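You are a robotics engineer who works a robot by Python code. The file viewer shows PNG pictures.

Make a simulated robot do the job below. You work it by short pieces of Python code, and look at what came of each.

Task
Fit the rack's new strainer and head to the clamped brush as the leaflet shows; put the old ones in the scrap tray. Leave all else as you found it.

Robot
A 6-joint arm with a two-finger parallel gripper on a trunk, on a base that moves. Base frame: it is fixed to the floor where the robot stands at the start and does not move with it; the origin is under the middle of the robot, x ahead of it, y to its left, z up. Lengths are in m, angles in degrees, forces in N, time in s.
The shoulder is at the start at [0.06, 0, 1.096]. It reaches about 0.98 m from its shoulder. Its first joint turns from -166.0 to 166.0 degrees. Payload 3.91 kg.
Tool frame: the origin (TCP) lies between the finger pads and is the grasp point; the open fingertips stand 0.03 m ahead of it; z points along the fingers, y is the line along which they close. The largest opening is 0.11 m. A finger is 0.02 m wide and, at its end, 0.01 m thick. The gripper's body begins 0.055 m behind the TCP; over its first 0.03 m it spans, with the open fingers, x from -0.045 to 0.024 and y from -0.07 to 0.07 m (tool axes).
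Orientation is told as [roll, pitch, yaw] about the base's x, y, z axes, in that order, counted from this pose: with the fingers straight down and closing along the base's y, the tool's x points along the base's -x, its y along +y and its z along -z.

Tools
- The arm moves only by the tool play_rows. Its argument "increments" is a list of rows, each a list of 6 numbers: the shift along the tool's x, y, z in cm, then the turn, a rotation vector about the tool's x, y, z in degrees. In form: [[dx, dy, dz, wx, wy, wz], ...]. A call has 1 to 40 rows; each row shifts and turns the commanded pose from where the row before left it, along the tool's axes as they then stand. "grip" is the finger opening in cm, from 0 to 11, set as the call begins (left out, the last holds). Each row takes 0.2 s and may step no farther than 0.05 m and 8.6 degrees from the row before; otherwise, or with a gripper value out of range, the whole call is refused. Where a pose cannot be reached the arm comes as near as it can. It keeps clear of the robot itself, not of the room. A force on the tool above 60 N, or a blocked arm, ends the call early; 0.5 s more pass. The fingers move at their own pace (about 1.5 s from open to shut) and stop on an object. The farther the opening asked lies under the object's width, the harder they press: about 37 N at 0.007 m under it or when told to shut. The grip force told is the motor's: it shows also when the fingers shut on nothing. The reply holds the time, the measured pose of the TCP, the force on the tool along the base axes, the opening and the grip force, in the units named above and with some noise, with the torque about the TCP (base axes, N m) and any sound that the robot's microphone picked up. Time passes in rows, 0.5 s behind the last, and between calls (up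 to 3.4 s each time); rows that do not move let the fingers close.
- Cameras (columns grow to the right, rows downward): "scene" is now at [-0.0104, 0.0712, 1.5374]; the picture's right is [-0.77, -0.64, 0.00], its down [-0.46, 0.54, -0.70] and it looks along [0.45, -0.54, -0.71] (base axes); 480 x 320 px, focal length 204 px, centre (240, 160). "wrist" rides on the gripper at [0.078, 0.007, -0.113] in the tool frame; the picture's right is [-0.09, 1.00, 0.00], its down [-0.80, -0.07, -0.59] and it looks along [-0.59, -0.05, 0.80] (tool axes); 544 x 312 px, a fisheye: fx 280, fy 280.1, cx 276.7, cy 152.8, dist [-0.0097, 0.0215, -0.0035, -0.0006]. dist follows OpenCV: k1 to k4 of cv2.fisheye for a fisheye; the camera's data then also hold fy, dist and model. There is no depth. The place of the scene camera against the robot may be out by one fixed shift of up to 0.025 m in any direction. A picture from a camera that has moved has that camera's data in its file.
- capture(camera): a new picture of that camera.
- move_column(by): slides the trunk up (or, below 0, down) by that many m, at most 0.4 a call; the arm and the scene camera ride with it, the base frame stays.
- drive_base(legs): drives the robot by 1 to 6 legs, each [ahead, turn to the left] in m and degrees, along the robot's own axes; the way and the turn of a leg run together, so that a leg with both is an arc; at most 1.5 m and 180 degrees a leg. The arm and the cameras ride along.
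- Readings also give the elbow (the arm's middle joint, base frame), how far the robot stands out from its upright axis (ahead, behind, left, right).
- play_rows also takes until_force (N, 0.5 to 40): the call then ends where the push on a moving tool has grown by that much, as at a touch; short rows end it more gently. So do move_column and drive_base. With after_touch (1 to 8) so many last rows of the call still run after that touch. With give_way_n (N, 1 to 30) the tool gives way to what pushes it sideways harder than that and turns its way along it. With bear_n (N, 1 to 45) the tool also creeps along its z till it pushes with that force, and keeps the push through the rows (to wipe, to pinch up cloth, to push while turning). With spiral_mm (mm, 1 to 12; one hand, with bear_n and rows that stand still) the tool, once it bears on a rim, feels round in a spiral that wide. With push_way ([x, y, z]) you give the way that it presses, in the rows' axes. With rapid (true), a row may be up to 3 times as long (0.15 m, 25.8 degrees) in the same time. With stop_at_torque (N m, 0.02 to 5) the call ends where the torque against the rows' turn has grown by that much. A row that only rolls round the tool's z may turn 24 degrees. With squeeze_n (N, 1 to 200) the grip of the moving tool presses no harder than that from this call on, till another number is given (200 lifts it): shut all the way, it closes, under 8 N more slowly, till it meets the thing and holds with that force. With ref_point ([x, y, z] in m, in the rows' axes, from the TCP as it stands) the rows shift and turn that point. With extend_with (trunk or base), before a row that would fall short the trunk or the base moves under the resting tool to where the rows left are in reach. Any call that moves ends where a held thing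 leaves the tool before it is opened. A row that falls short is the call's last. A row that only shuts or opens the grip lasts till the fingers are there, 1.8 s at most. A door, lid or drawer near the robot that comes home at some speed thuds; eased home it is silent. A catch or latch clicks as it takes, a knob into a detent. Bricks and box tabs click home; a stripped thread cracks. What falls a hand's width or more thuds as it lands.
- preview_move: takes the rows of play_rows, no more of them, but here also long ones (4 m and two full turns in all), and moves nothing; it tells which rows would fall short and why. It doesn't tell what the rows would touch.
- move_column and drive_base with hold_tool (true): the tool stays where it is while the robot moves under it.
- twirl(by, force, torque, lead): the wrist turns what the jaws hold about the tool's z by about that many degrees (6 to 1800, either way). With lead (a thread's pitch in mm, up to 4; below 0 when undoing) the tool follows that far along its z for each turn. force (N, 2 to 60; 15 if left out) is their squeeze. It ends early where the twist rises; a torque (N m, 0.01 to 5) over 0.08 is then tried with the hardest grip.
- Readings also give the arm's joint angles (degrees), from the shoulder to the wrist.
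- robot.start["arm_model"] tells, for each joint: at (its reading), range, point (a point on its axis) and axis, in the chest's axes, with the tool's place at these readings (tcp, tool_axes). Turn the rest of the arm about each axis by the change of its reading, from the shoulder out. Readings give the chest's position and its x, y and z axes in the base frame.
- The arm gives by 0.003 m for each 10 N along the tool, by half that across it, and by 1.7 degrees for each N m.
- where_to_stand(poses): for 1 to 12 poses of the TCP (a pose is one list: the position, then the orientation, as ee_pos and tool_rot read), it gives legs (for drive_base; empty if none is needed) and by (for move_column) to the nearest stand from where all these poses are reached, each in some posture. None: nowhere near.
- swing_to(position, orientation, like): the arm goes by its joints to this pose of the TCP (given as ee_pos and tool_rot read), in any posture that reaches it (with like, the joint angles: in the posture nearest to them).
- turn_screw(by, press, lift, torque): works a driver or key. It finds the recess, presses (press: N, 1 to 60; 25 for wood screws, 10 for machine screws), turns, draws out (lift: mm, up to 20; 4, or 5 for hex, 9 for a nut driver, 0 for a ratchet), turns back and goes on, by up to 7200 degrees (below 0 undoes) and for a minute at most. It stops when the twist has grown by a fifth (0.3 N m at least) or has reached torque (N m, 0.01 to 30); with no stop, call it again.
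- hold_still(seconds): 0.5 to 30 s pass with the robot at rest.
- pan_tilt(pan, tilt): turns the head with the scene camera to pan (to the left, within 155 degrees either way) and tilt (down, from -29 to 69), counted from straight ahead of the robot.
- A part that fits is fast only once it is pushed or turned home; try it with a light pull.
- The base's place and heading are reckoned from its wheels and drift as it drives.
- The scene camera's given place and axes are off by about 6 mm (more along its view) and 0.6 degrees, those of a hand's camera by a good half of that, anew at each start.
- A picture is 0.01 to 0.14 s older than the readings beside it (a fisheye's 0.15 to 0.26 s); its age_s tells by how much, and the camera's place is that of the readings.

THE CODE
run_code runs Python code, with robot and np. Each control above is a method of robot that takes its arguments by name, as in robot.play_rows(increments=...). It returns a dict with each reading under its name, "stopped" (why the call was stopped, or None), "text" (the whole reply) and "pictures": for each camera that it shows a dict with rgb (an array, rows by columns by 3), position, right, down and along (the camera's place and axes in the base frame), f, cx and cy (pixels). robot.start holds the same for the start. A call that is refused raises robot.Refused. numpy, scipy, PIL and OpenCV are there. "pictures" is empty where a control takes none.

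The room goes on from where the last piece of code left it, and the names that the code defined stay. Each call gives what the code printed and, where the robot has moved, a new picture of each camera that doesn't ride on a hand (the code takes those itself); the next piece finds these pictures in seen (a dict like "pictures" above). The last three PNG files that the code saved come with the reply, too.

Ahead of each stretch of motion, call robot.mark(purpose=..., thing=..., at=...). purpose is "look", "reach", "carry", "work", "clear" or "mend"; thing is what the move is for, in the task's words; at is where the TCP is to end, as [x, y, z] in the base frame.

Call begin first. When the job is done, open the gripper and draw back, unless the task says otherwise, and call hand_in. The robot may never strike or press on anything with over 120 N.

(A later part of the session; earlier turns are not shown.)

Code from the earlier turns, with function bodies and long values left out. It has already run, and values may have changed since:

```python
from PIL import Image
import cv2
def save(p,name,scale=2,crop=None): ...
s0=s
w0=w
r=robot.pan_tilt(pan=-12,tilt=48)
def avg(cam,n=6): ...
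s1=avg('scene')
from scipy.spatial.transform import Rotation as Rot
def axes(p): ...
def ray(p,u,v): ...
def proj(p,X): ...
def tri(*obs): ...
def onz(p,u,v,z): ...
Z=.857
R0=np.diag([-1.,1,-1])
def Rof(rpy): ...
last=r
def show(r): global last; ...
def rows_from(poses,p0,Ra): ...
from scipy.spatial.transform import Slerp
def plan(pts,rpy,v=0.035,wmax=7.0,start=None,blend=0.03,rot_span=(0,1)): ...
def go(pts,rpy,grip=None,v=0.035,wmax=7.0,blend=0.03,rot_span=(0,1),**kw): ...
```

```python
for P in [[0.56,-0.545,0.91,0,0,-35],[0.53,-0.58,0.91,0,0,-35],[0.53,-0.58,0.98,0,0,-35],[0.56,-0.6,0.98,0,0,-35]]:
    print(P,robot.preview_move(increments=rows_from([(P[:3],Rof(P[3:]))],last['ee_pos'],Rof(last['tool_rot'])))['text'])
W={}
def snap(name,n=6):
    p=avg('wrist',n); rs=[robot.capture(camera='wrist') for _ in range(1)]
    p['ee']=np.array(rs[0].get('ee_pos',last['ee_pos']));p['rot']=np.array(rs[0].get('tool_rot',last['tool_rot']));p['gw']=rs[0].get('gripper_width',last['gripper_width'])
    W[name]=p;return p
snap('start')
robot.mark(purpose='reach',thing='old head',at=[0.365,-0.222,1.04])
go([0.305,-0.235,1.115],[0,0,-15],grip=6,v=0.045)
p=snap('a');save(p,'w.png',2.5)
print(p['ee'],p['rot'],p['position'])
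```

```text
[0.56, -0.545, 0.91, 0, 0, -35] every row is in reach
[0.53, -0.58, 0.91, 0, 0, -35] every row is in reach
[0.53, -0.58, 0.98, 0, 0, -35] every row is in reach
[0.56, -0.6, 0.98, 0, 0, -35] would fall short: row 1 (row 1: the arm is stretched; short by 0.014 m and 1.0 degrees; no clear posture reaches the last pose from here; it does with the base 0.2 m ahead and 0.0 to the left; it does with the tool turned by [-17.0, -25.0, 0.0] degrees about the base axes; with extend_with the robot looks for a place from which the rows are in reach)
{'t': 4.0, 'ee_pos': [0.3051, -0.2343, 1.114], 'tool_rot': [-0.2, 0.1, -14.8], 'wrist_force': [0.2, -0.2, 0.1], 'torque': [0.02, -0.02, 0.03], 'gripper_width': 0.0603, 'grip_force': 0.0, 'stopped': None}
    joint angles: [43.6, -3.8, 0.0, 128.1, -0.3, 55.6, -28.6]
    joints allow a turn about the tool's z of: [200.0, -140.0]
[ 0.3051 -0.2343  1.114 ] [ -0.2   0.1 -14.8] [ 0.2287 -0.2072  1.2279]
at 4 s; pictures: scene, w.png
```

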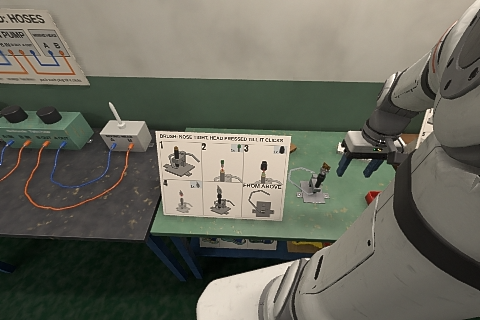

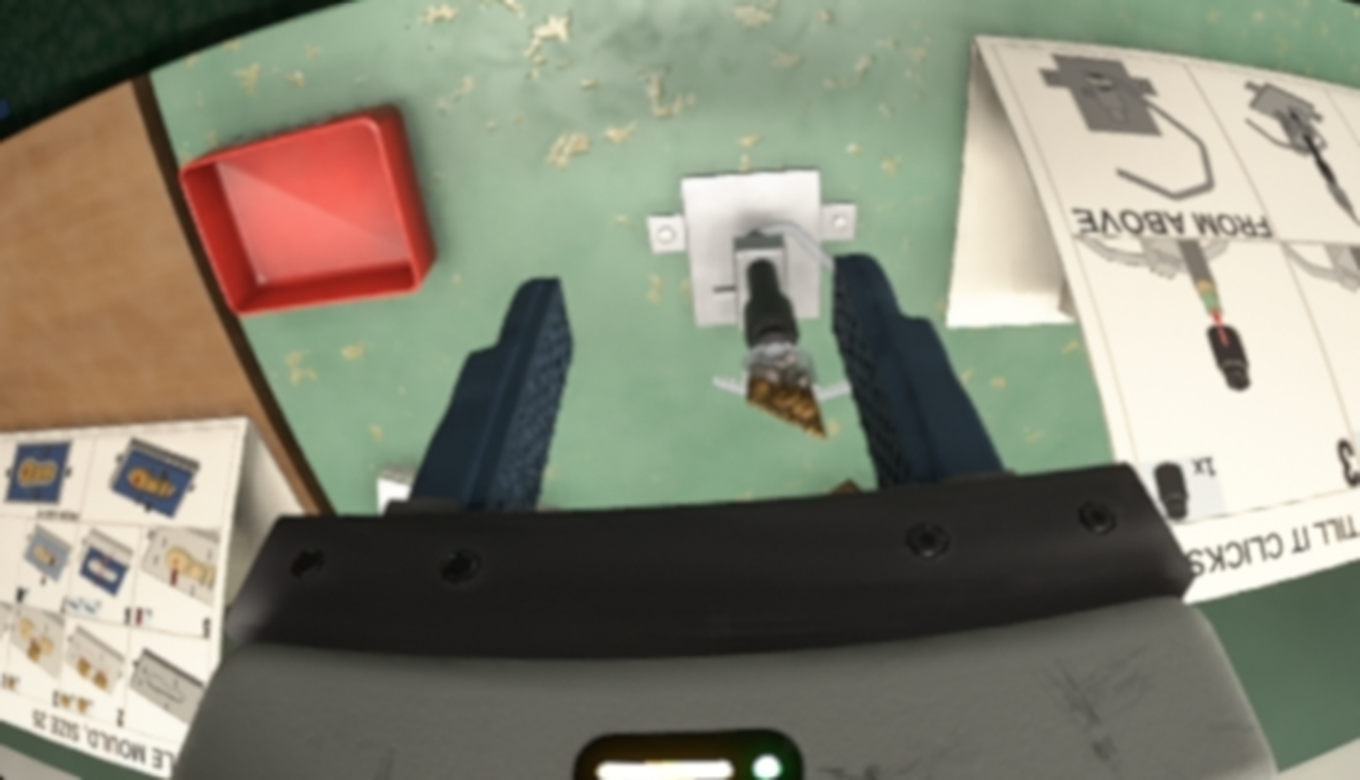

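```python
from PIL import ImageDraw
def sharpen(rgb,s=1.2,k=1.2):
    f=rgb.astype(np.float32);return np.clip(f+k*(f-cv2.GaussianBlur(f,(0,0),s)),0,255).astype(np.uint8)
def crop(p,name,box,sc=10,marks=None,sh=True,gamma=1.0,lines=None):
    x0,y0,x1,y1=box
    rgb=sharpen(p['rgb']) if sh and p.get('model') else p['rgb']
    rgb=(255*(rgb/255.)**gamma).astype(np.uint8)
    im=Image.fromarray(rgb).crop(box).resize(((x1-x0)*sc,(y1-y0)*sc),Image.BICUBIC);d=ImageDraw.Draw(im)
    T=lambda u,v:((u-x0+.5)*sc,(v-y0+.5)*sc)
    for u in range(x0,x1):
        if u%10==0: x=T(u,0)[0];d.line([(x,0),(x,8)],fill='yellow');d.text((x+2,8),str(u),fill='blue')
    for v in range(y0,y1):
        if v%10==0: y=T(0,v)[1];d.line([(0,y),(8,y)],fill='yellow');d.text((10,y-5),str(v),fill='blue')
    if marks is not None:
        for u,v in marks: x,y=T(u,v);d.ellipse([x-2,y-2,x+2,y+2],fill='red')
    for L in lines or []:
        d.line([T(u,v) for u,v in L],fill='magenta',width=1)
    if name: im.save(name)
    return im
def planeview(p,O,ex,ey,w,h,res=0.0002,name=None,gamma=1.0,grid=None):
    xs=np.arange(-w/2,w/2,res);ys=np.arange(h/2,-h/2,-res);X,Y=np.meshgrid(xs,ys)
    P=np.array(O)+X[...,None]*np.array(ex)+Y[...,None]*np.array(ey)
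    uv=proj(p,P.reshape(-1,3)).reshape(X.shape+(2,)).astype(np.float32)
    rgb=sharpen(p['rgb']) if p.get('model') else p['rgb']
    rgb=(255*(rgb/255.)**gamma).astype(np.uint8)
    im=Image.fromarray(cv2.remap(rgb,uv[...,0],uv[...,1],cv2.INTER_CUBIC))
    if grid:
        d=ImageDraw.Draw(im,'RGBA')
        for k in range(-40,41):
            x=(k*grid+w/2)/res;y=(h/2-k*grid)/res
            d.line([(x,0),(x,im.height)],fill=(255,0,255,110 if k==0 else 40));d.text((x+2,2),'%d'%round(k*grid*1000),fill='blue')
            d.line([(0,y),(im.width,y)],fill=(255,0,255,40));d.text((2,y),'%d'%round((k*grid+(O[2] if abs(ey[2])>.99 else 0))*1000),fill='blue')
    if name: im.save(name)
    return im
def side(p,O,w=0.06,h=0.16,**kw):
    d=np.array(O)-p['position'];d[2]=0;d/=np.linalg.norm(d)
    return planeview(p,O,[d[1],-d[0],0],[0,0,1],w,h,grid=kw.pop('grid',0.01),**kw)
def hcat(ims,name):
    o=Image.new('RGB',(sum(i.width for i in ims),max(i.height for i in ims)));x=0
    for i in ims:o.paste(i,(x,0));x+=i.width
    o.save(name)
p=snap('a',12)
crop(p,'a.png',(255,60,355,185),9,gamma=.7)
print('tip',tri((p,330.5,175),(s1,324.1,161.6),(s0,204.4,160.6)))
print('tip2',tri((p,298.5,159),(s1,330.2,166.8),(s0,212.7,162.6)))
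print('plate',tri((p,272.5,71),(s1,324.8,202.8),(w0,381.5,177)))
print('plate',tri((p,327,68),(s1,303.7,202)))
print('bolt',tri((p,266.3,93.2),(s1,325.8,195.2)))
print('leaf corner',tri((p,390,15),(s1,281.5,220.3),(w0,466,156.5)))
print('chip',tri((p,227,59),(w0,356,162.3)))
print('plate',tri((p,272.5,71),(w0,381.5,177)))
a=np.array([0.3014,-0.081,.857]);b=np.array([0.4108,0.3253,.857]);c=np.array([0.446,-0.12,1.12])
ex=(a-b)/np.linalg.norm(a-b);ey=(c-a)/np.linalg.norm(c-a)
planeview(p,(b+c)/2,ex,ey,.46,.34,res=.00033,name='l.png')
planeview(W['start'],(b+c)/2,ex,ey,.46,.34,res=.00033,name='l2.png')
```

```text
tip (array([ 0.3829, -0.2166,  1.0553]), [0.0014, 0.0036, 0.0024])
tip2 (array([ 0.3733, -0.2406,  1.0341]), [0.002, 0.0028, 0.0008])
plate (array([ 0.3469, -0.2642,  0.8523]), [0.007, 0.0077, 0.0026])
plate (array([ 0.3648, -0.1874,  0.8552]), [0.0069, 0.0069])
bolt (array([ 0.3718, -0.2801,  0.8605]), [0.0066, 0.0066])
leaf corner (array([ 0.3154, -0.0814,  0.8524]), [0.0067, 0.0086, 0.0022])
chip (array([ 0.3157, -0.3164,  0.8427]), [0.0009, 0.0009])
plate (array([ 0.3558, -0.2618,  0.8444]), [0.0008, 0.0008])
at 4 s; pictures: a.png, l.png, l2.png
```

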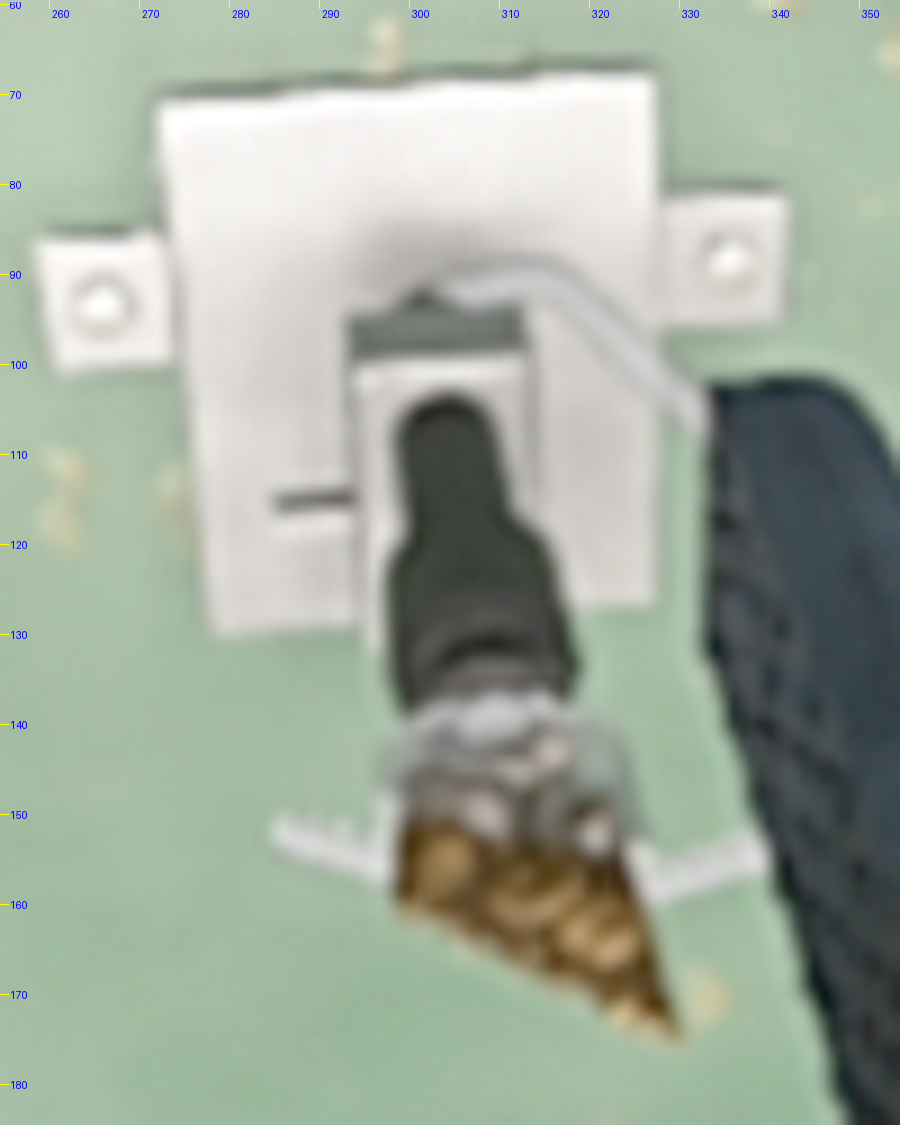

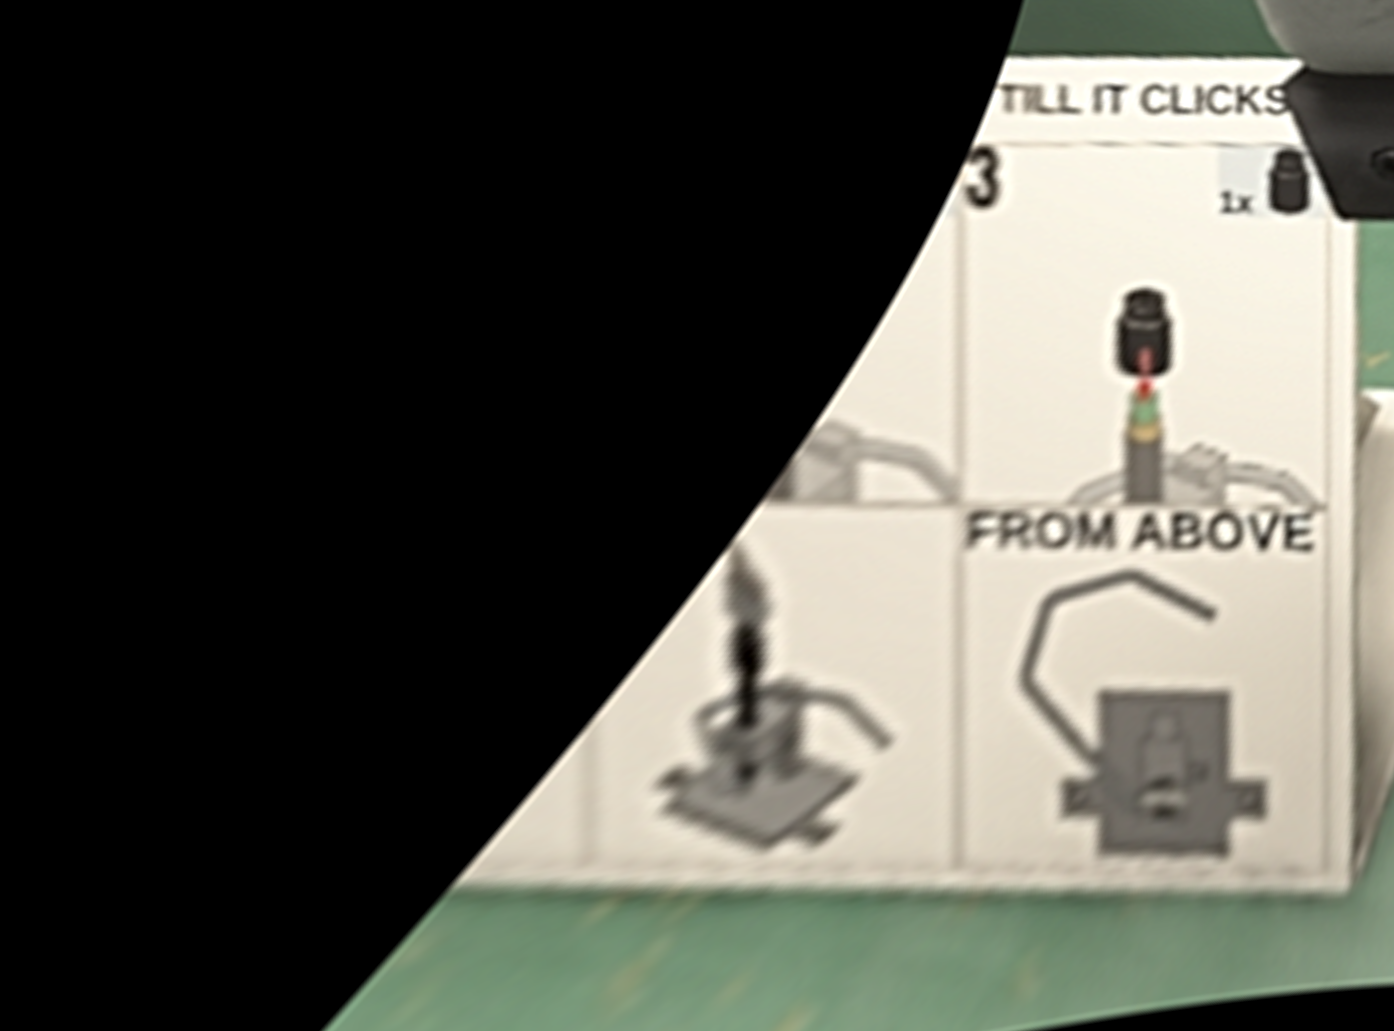

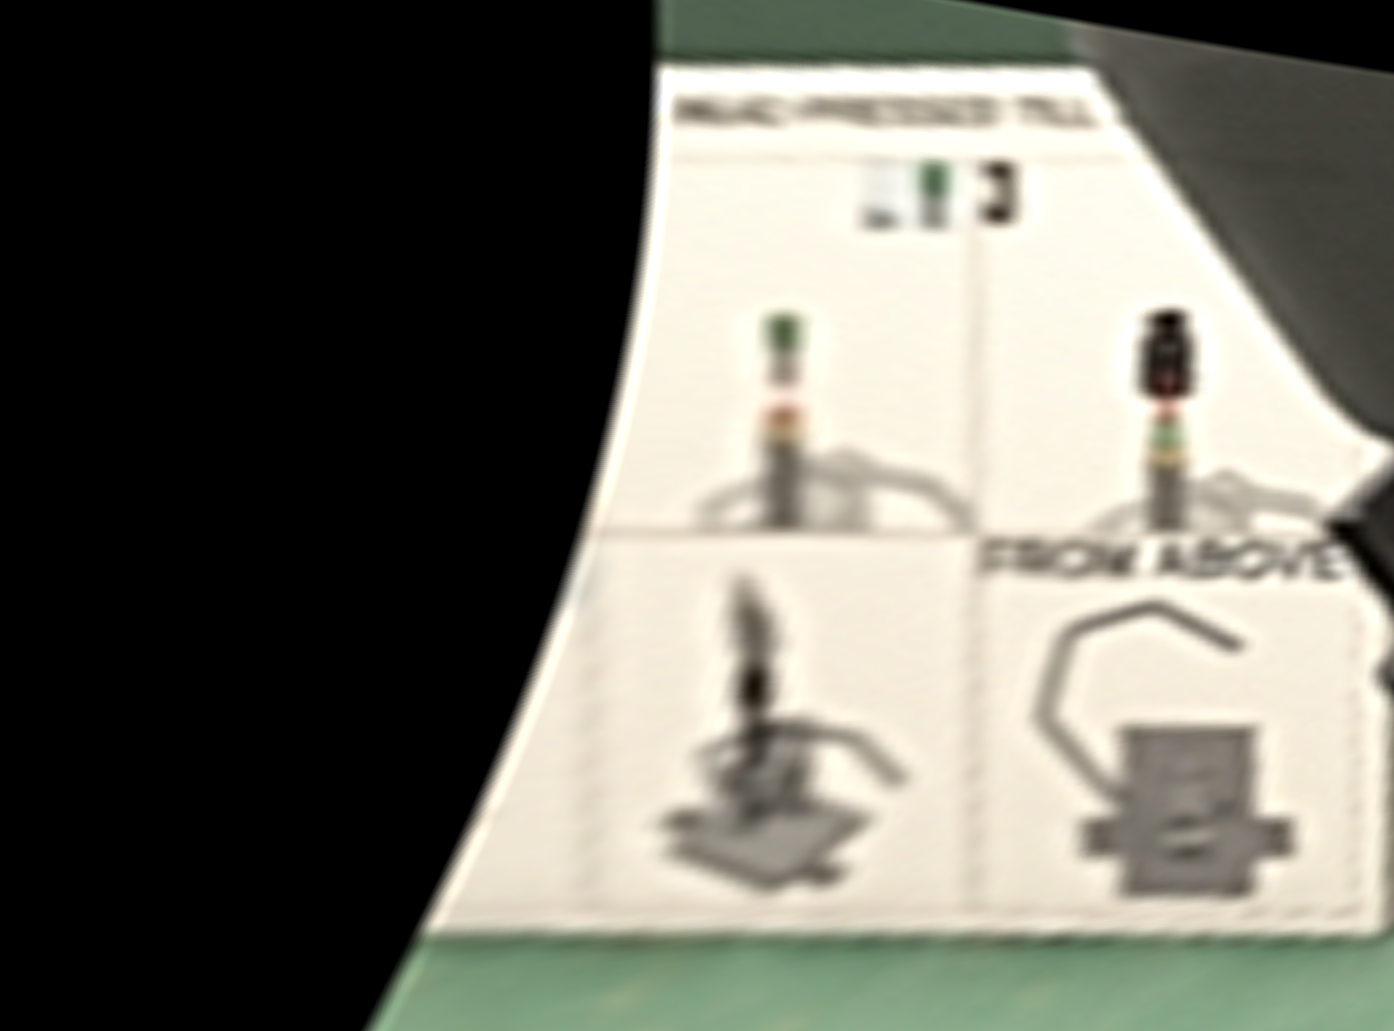

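```python
pa=W['a'];ps=W['start']
for z in (.84,.845,.85):
    hcat([planeview(q,[0.32,-0.33,z],[0,-1,0],[1,0,0],.3,.3,res=.0005) for q in (pa,ps)],'t%d.png'%(z*1000)) if z==.845 else None
    c=[onz(pa,u,v,z) for u,v in [(272.3,70.7),(327,67.7),(327.3,126.8),(277.8,130)]]
    print(z,c,np.linalg.norm(c[0]-c[1]),np.linalg.norm(c[1]-c[2]),np.degrees(np.arctan2(*(c[1]-c[0])[[1,0]])),(onz(pa,265.8,93.3,z+.003)+onz(pa,335.7,88.4,z+.003))/2)
from scipy.optimize import least_squares
pts=[((272.3,70.7,.846),(324.8,202.3)),((327,67.7,.846),(303.5,201.6)),((265.8,93.3,.849),(325.8,195.0)),((335.7,88.4,.849),(299,194)),((390,15,.843),(281.5,220.3)),((227,59,.843),(343.5,209.7)),((327.3,126.8,.846),(299.8,180.8))]
def f(d):
    q=dict(s1);q['position']=s1['position']+d
    return np.concatenate([proj(q,onz(pa,*a))[0]-b for a,b in pts])
o=least_squares(f,np.zeros(3));print(o.x,o.fun.round(1))
s1c=dict(s1);s1c['position']=s1['position']+o.x
print('tip',tri((pa,330.5,175.5),(s1c,324.1,161.3)))
print('tip2',tri((pa,298.5,160),(s1c,330.2,166.8)))
for z in (1.0,1.02,1.04,1.06):print(z,onz(pa,330.5,175.5,z),onz(pa,298.5,160,z),onz(pa,309,142,z))
side(pa,[0.395,-0.231,0.98],name='a.png',gamma=.7,res=.00015)
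```

```text
0.84 [array([ 0.3561, -0.2619,  0.84  ]), array([ 0.3774, -0.1849,  0.84  ]), array([ 0.4758, -0.2107,  0.84  ]), array([ 0.4547, -0.2889,  0.84  ])] 0.07989173924755927 0.10172610284484508 74.53731159091927 [ 0.399  -0.2322  0.843 ]
0.845 [array([ 0.3545, -0.2612,  0.845 ]), array([ 0.3755, -0.1852,  0.845 ]), array([ 0.4726, -0.2106,  0.845 ]), array([ 0.4518, -0.2879,  0.845 ])] 0.07884795495128583 0.10036717590925832 74.55368363230743 [ 0.3968  -0.23185  0.848  ]
0.85 [array([ 0.3528, -0.2605,  0.85  ]), array([ 0.3736, -0.1855,  0.85  ]), array([ 0.4694, -0.2106,  0.85  ]), array([ 0.4489, -0.2868,  0.85  ])] 0.07783084221566668 0.09903358016349807 74.49953237721863 [ 0.3946  -0.23155  0.853  ]
[ 0.01292659  0.00694691 -0.00107614] [-0.1  0.5  0.3  0.1  0.5  0.   0.5 -0.  -0.6 -0.3 -0.5 -0.   0.1 -0.3]
tip (array([ 0.4017, -0.2186,  1.0395]), [0.0016, 0.0016])
tip2 (array([ 0.394 , -0.2452,  1.0143]), [0.0016, 0.0016])
1.0 [ 0.4354 -0.2206  1.    ] [ 0.4029 -0.2474  1.    ] [ 0.3849 -0.2309  1.    ]
1.02 [ 0.4173 -0.2194  1.02  ] [ 0.3876 -0.2439  1.02  ] [ 0.3712 -0.2288  1.02  ]
1.04 [ 0.3992 -0.2183  1.04  ] [ 0.3723 -0.2403  1.04  ] [ 0.3575 -0.2267  1.04  ]
1.06 [ 0.381  -0.2171  1.06  ] [ 0.3571 -0.2368  1.06  ] [ 0.3438 -0.2247  1.06  ]
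at 4 s; pictures: t845.png, a.png
```

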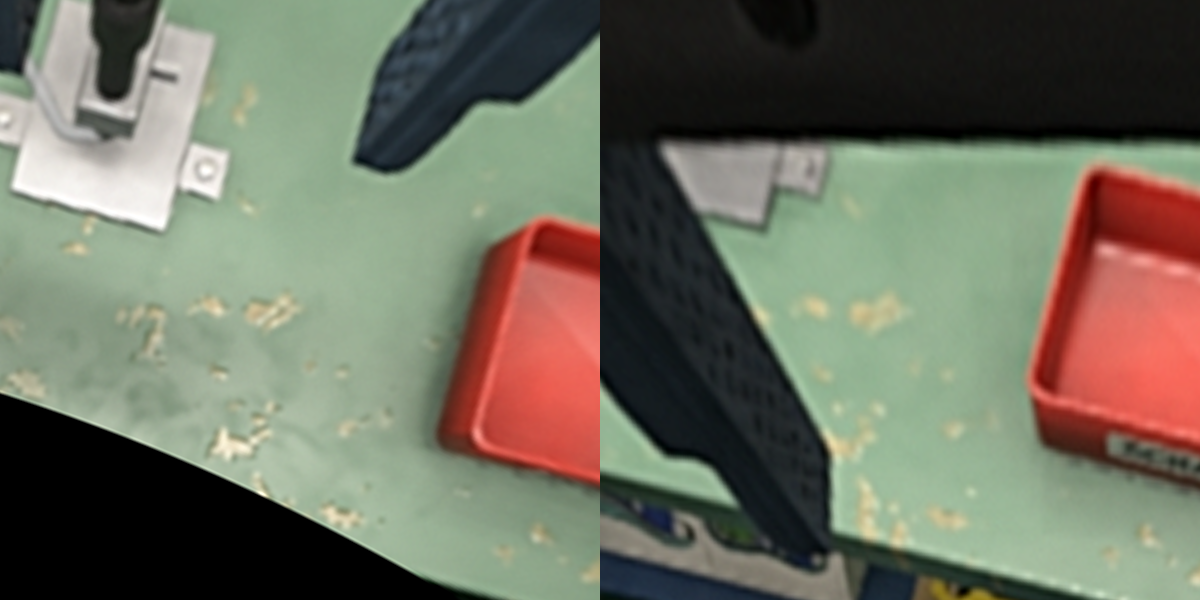

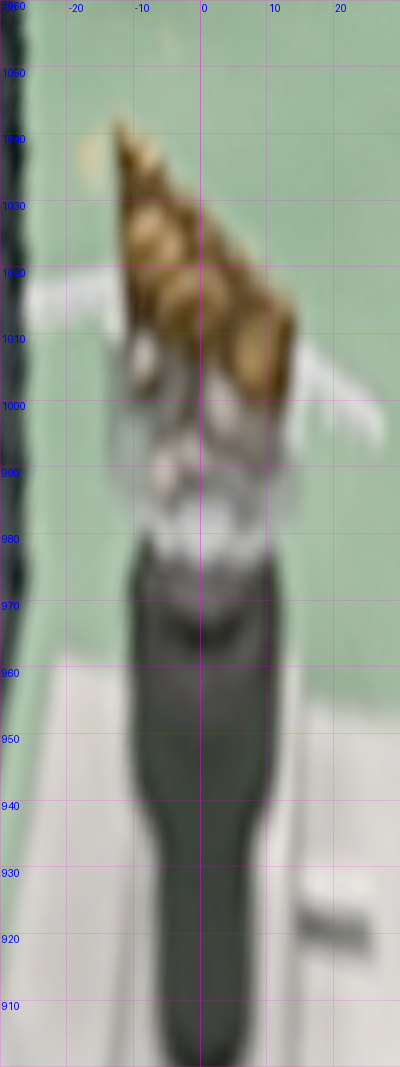

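```python
robot.mark(purpose='reach',thing='old head',at=[0.397,-0.232,1.012])
go([0.397,-0.232,1.08],[0,0,74.5],grip=5,wmax=8)
p=snap('b',10);save(p,'w.png',2.5)
hcat([side(W[k],[0.397,-0.232,0.98],gamma=.7,res=.00015) for k in 'ab'],'a.png')
hcat([planeview(W[k],[0.39,-0.25,.843],[0,-1,0],[1,0,0],.3,.3,res=.0005,grid=.02) for k in 'ab'],'t.png')
```

```text
{'t': 7.8, 'ee_pos': [0.3948, -0.2305, 1.0813], 'tool_rot': [-0.3, -0.1, 74.4], 'wrist_force': [-0.9, 0.1, 0.1], 'torque': [0.01, 0.0, 0.01], 'gripper_width': 0.0505, 'grip_force': 0.1, 'stopped': None}
    joint angles: [34.6, 8.1, 0.0, 120.3, 0.3, 51.4, -109.2]
    joints allow a turn about the tool's z of: [280.0, -60.0]
at 8 s; pictures: scene, w.png, a.png, t.png
```

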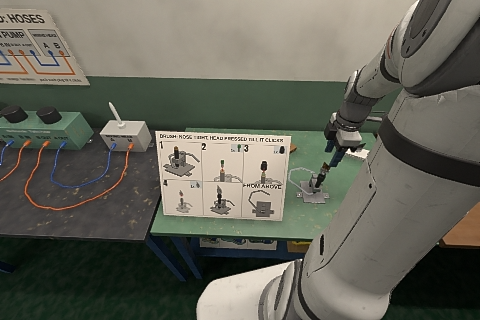

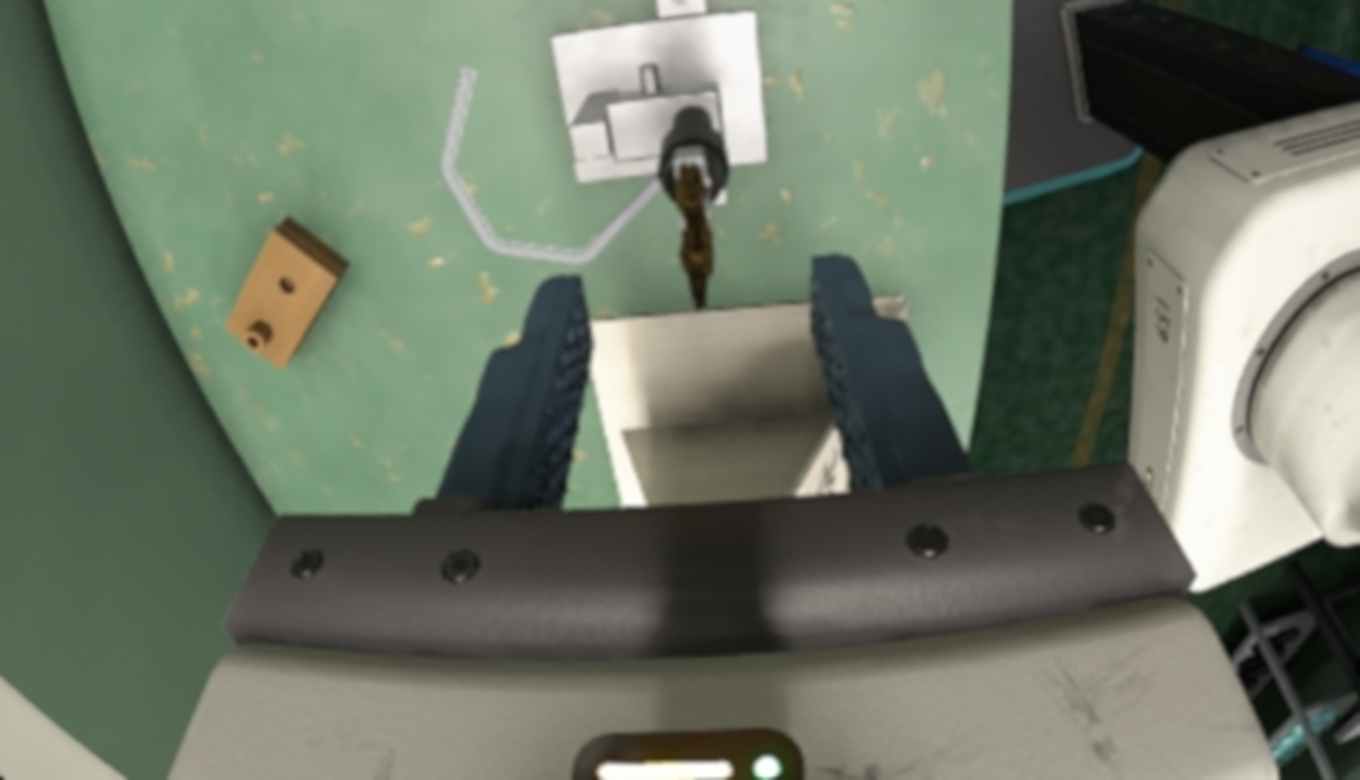

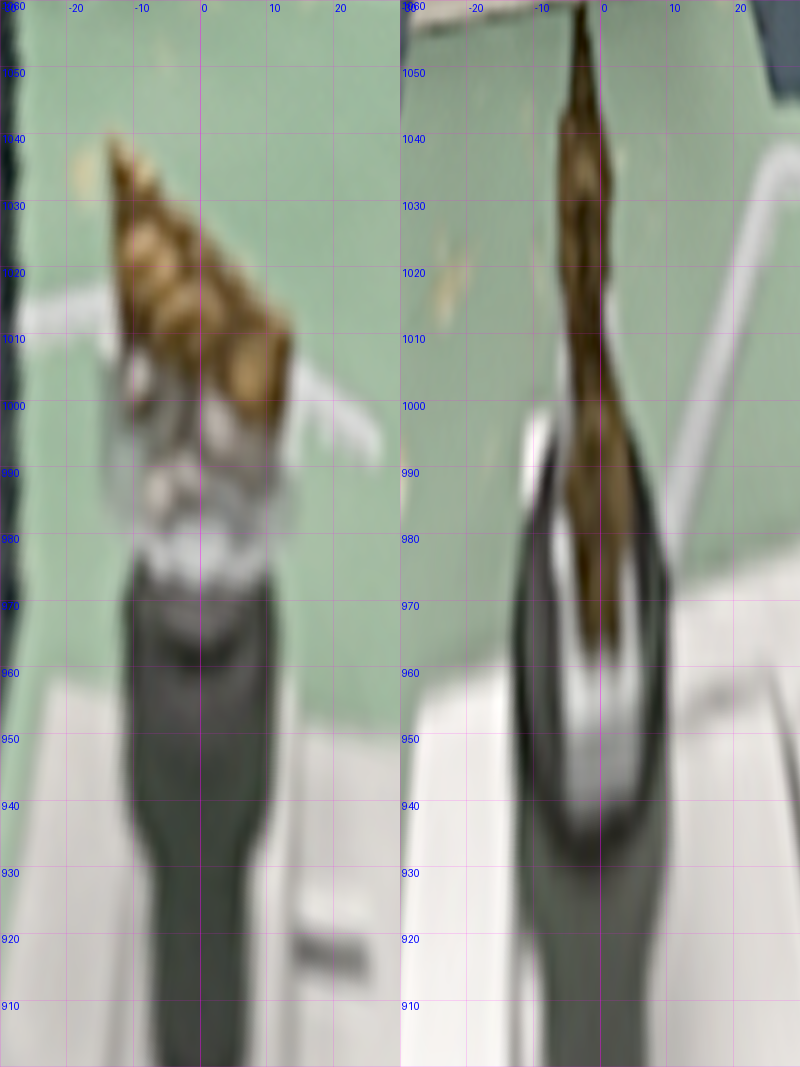

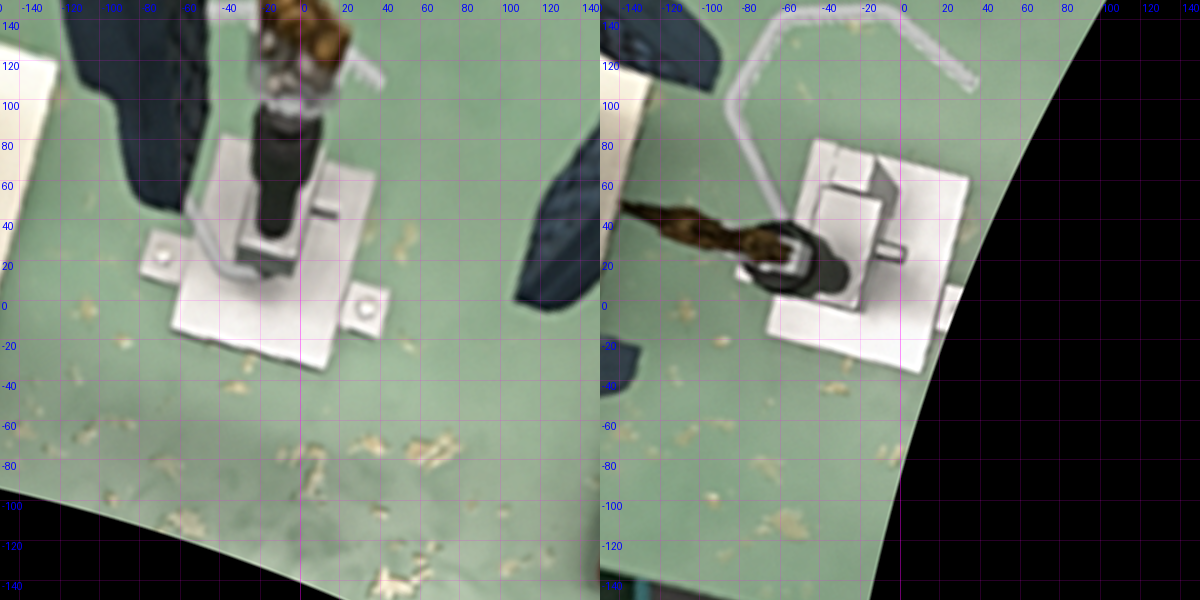

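```python
for k,p in W.items():
    R=Rof(p['rot']);print(k,p['ee'],p['rot'],(R.T@(p['position']-p['ee'])).round(4),(R.T@axes(p)).round(4).T.tolist())
c=robot.capture(camera='wrist');print(c['text'])
crop(W['b'],'a.png',(200,20,370,210),7,gamma=.6)
crop(W['b'],'b.png',(80,78,150,155),12,gamma=.8)
```

```text
start [ 0.0801 -0.4394  1.1121] [ 0.   0.  -0.1] [ 0.0792  0.007  -0.1138] [[-0.086, 0.9963, -0.0003], [-0.8014, -0.0693, -0.5941], [-0.5919, -0.0508, 0.8044]]
a [ 0.3051 -0.2343  1.114 ] [ -0.2   0.1 -14.8] [ 0.081   0.0063 -0.1138] [[-0.0892, 0.996, 0.0007], [-0.8004, -0.0713, -0.5952], [-0.5928, -0.0536, 0.8036]]
b [ 0.3948 -0.2305  1.0813] [-0.3 -0.1 74.4] [ 0.0795  0.0057 -0.113 ] [[-0.088, 0.9961, -0.0021], [-0.8001, -0.072, -0.5954], [-0.5934, -0.0507, 0.8033]]
taken
at 8 s; pictures: a.png, b.png
```

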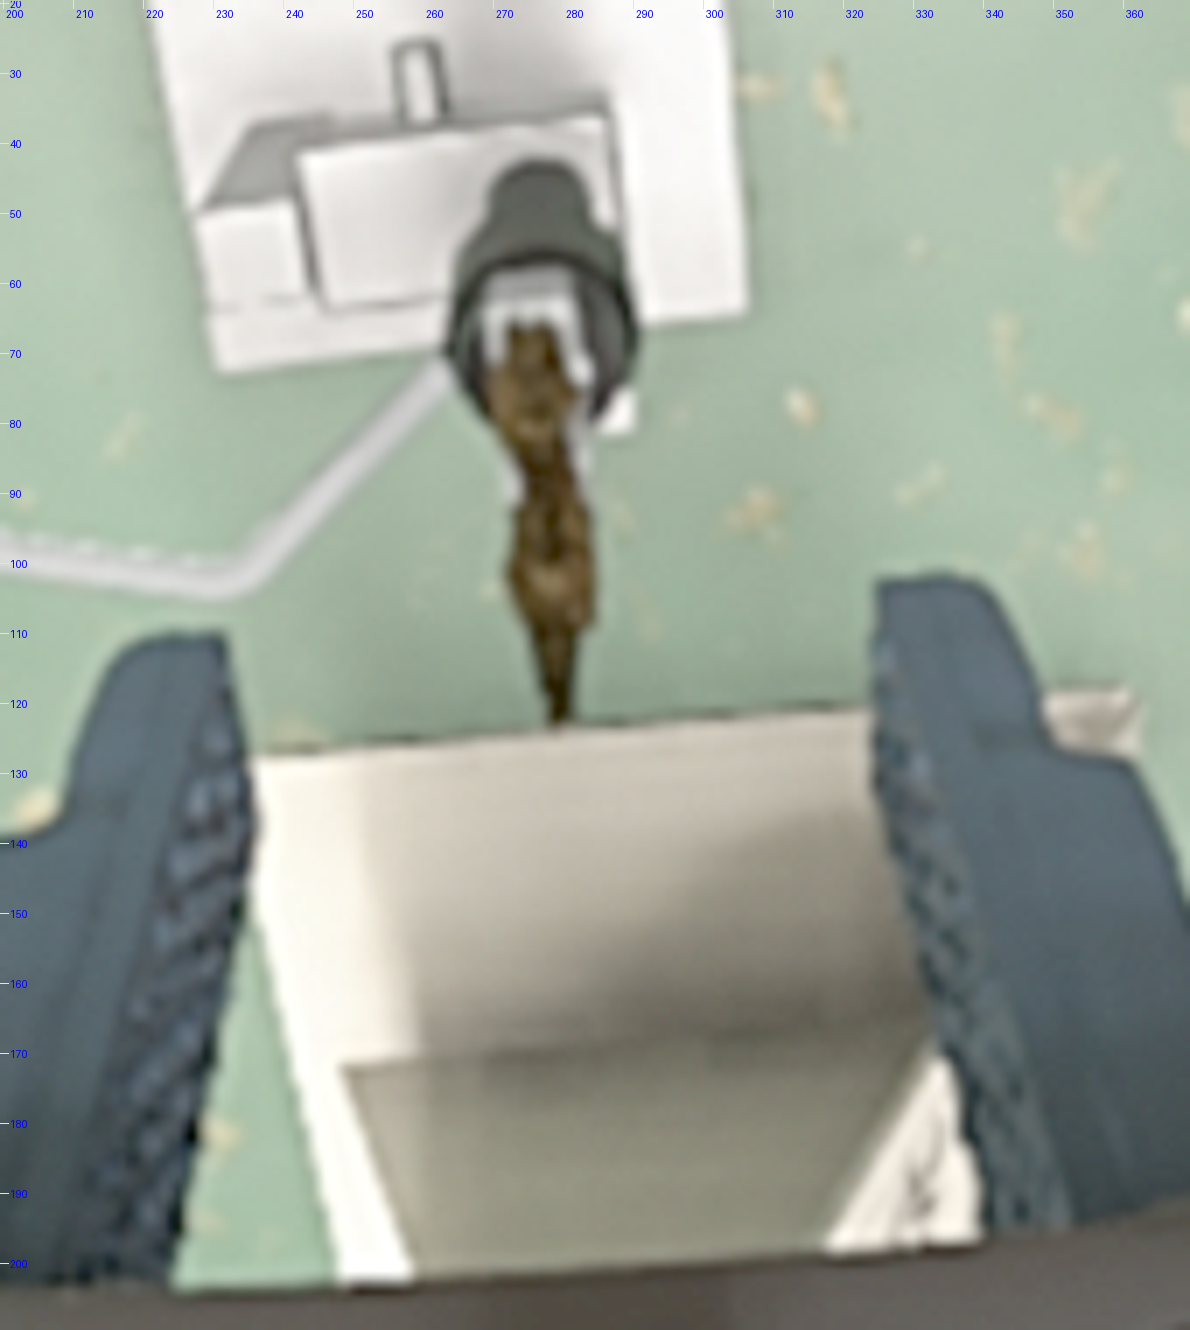

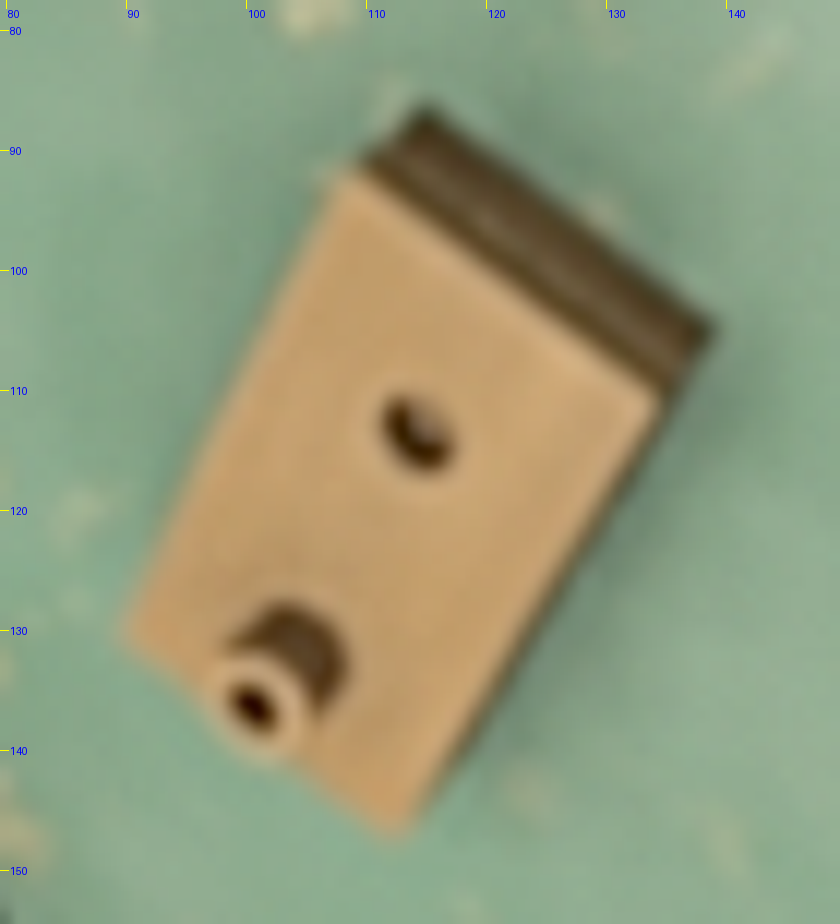

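```python
Rtc=R0.T@axes(W['start']);U,_,Vt=np.linalg.svd(Rtc);Rtc=U@Vt
ptc=np.array([0.0783,0.0068,-0.1133])
def rpy(R): return Rot.from_matrix(R@R0.T).as_euler('xyz',degrees=True)
def toolpose(p):
    U,_,Vt=np.linalg.svd(axes(p));R=U@Vt@Rtc.T;return p['position']-R@ptc,R
for k,p in W.items():
    t,R=toolpose(p);print(k,t.round(4),rpy(R).round(2),p['ee'],p['rot'])
for i in range(3):
    q=robot.capture(camera='wrist')['pictures']['wrist'];t,R=toolpose(q);print(t.round(4),rpy(R).round(2))
am=robot.start['arm_model']
def fk(q):
    p=np.array(am['tcp']);R=np.array(am['tool_axes']).T
    for i in range(6,-1,-1):
        if i==2: continue
        a=np.array(am['axis'][i]);a=a/np.linalg.norm(a);M=Rot.from_rotvec(a*np.radians(q[i]-am['at'][i])).as_matrix()
        p=M@(p-am['point'][i])+am['point'][i];R=M@R
    return (p+[0,0,1.096]).round(4),rpy(R).round(2)
print(fk([43.6,-3.8,0,128.1,-0.3,55.6,-28.6]),fk(last['joint angles']))
print(last['text'])
print(seen['scene']['position'],s1['position'])
```

```text
start [ 0.0792 -0.4391  1.1126] [0. 0. 0.] [ 0.0801 -0.4394  1.1121] [ 0.   0.  -0.1]
a [ 0.3024 -0.2344  1.1146] [ -0.26   0.03 -14.89] [ 0.3051 -0.2343  1.114 ] [ -0.2   0.1 -14.8]
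b [ 0.3954 -0.2317  1.0811] [-0.21 -0.21 74.38] [ 0.3948 -0.2305  1.0813] [-0.3 -0.1 74.4]
[ 0.3954 -0.2317  1.0811] [-0.21 -0.21 74.38]
[ 0.3954 -0.2317  1.0811] [-0.21 -0.21 74.38]
[ 0.3954 -0.2317  1.0811] [-0.21 -0.21 74.38]
(array([ 0.3045, -0.2341,  1.1154]), array([ -0.27,   0.04, -14.83])) (array([ 0.3962, -0.2309,  1.0816]), array([-0.26, -0.15, 74.41]))
t: 7.8
ee_pos: [0.3948, -0.2305, 1.0813]
tool_rot: [-0.3, -0.1, 74.4]
wrist_force: [-0.9, 0.1, 0.1]
torque: [0.01, 0.0, 0.01]
gripper_width: 0.0505
grip_force: 0.1
joint angles: [34.6, 8.1, 0.0, 120.3, 0.3, 51.4, -109.2]
elbow: [0.1368, -0.0547, 1.4846]
joints allow a turn about the tool's z of: [280.0, -60.0]
trunk travel left (down, up): [-0.521, 0.089]
robot x, y, heading: [0.0015, 0.0002, 0.1]
stands out: [0.456, 0.26, 0.263, 0.331]
chest position: [-0.0, -0.0014, 1.0957]
chest axes: [[1.0, 0.0, -0.0001], [0.0, 1.0, 0.0], [0.0001, 0.0, 1.0]]
head pan, tilt: [-12.0, 48.1]
[0.0209 0.1294 1.5324] [0.0206 0.1293 1.5324]
at 8 s; pictures: none, as the robot has not moved
```

```python
def T2W(p,X):
    t,R=toolpose(p);return np.atleast_2d(X)@R.T+t
def finger_lines(p,gw):
    L=[]
    for s in(-1,1):
        y=s*gw/2
        L.append(proj(p,T2W(p,[[.01,y,-.03],[.01,y,0],[.01,y,.03],[-.01,y,.03],[-.01,y,0],[-.01,y,-.02]])))
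        L.append(proj(p,T2W(p,[[.01,y,.03],[.01,y+s*.01,.03]])))
        L.append(proj(p,T2W(p,[[.01,y,0],[-.01,y,0]])))
    L.append(proj(p,T2W(p,[[0,0,z] for z in np.arange(-.03,.25,.01)])))
    return L
p=W['b'];crop(p,'a.png',(160,20,400,210),6,gamma=.6,lines=finger_lines(p,.0505))
p=W['start'];crop(p,'b.png',(100,80,460,215),4,gamma=.6,lines=finger_lines(p,.11))
```

```text
at 8 s; pictures: a.png, b.png
```

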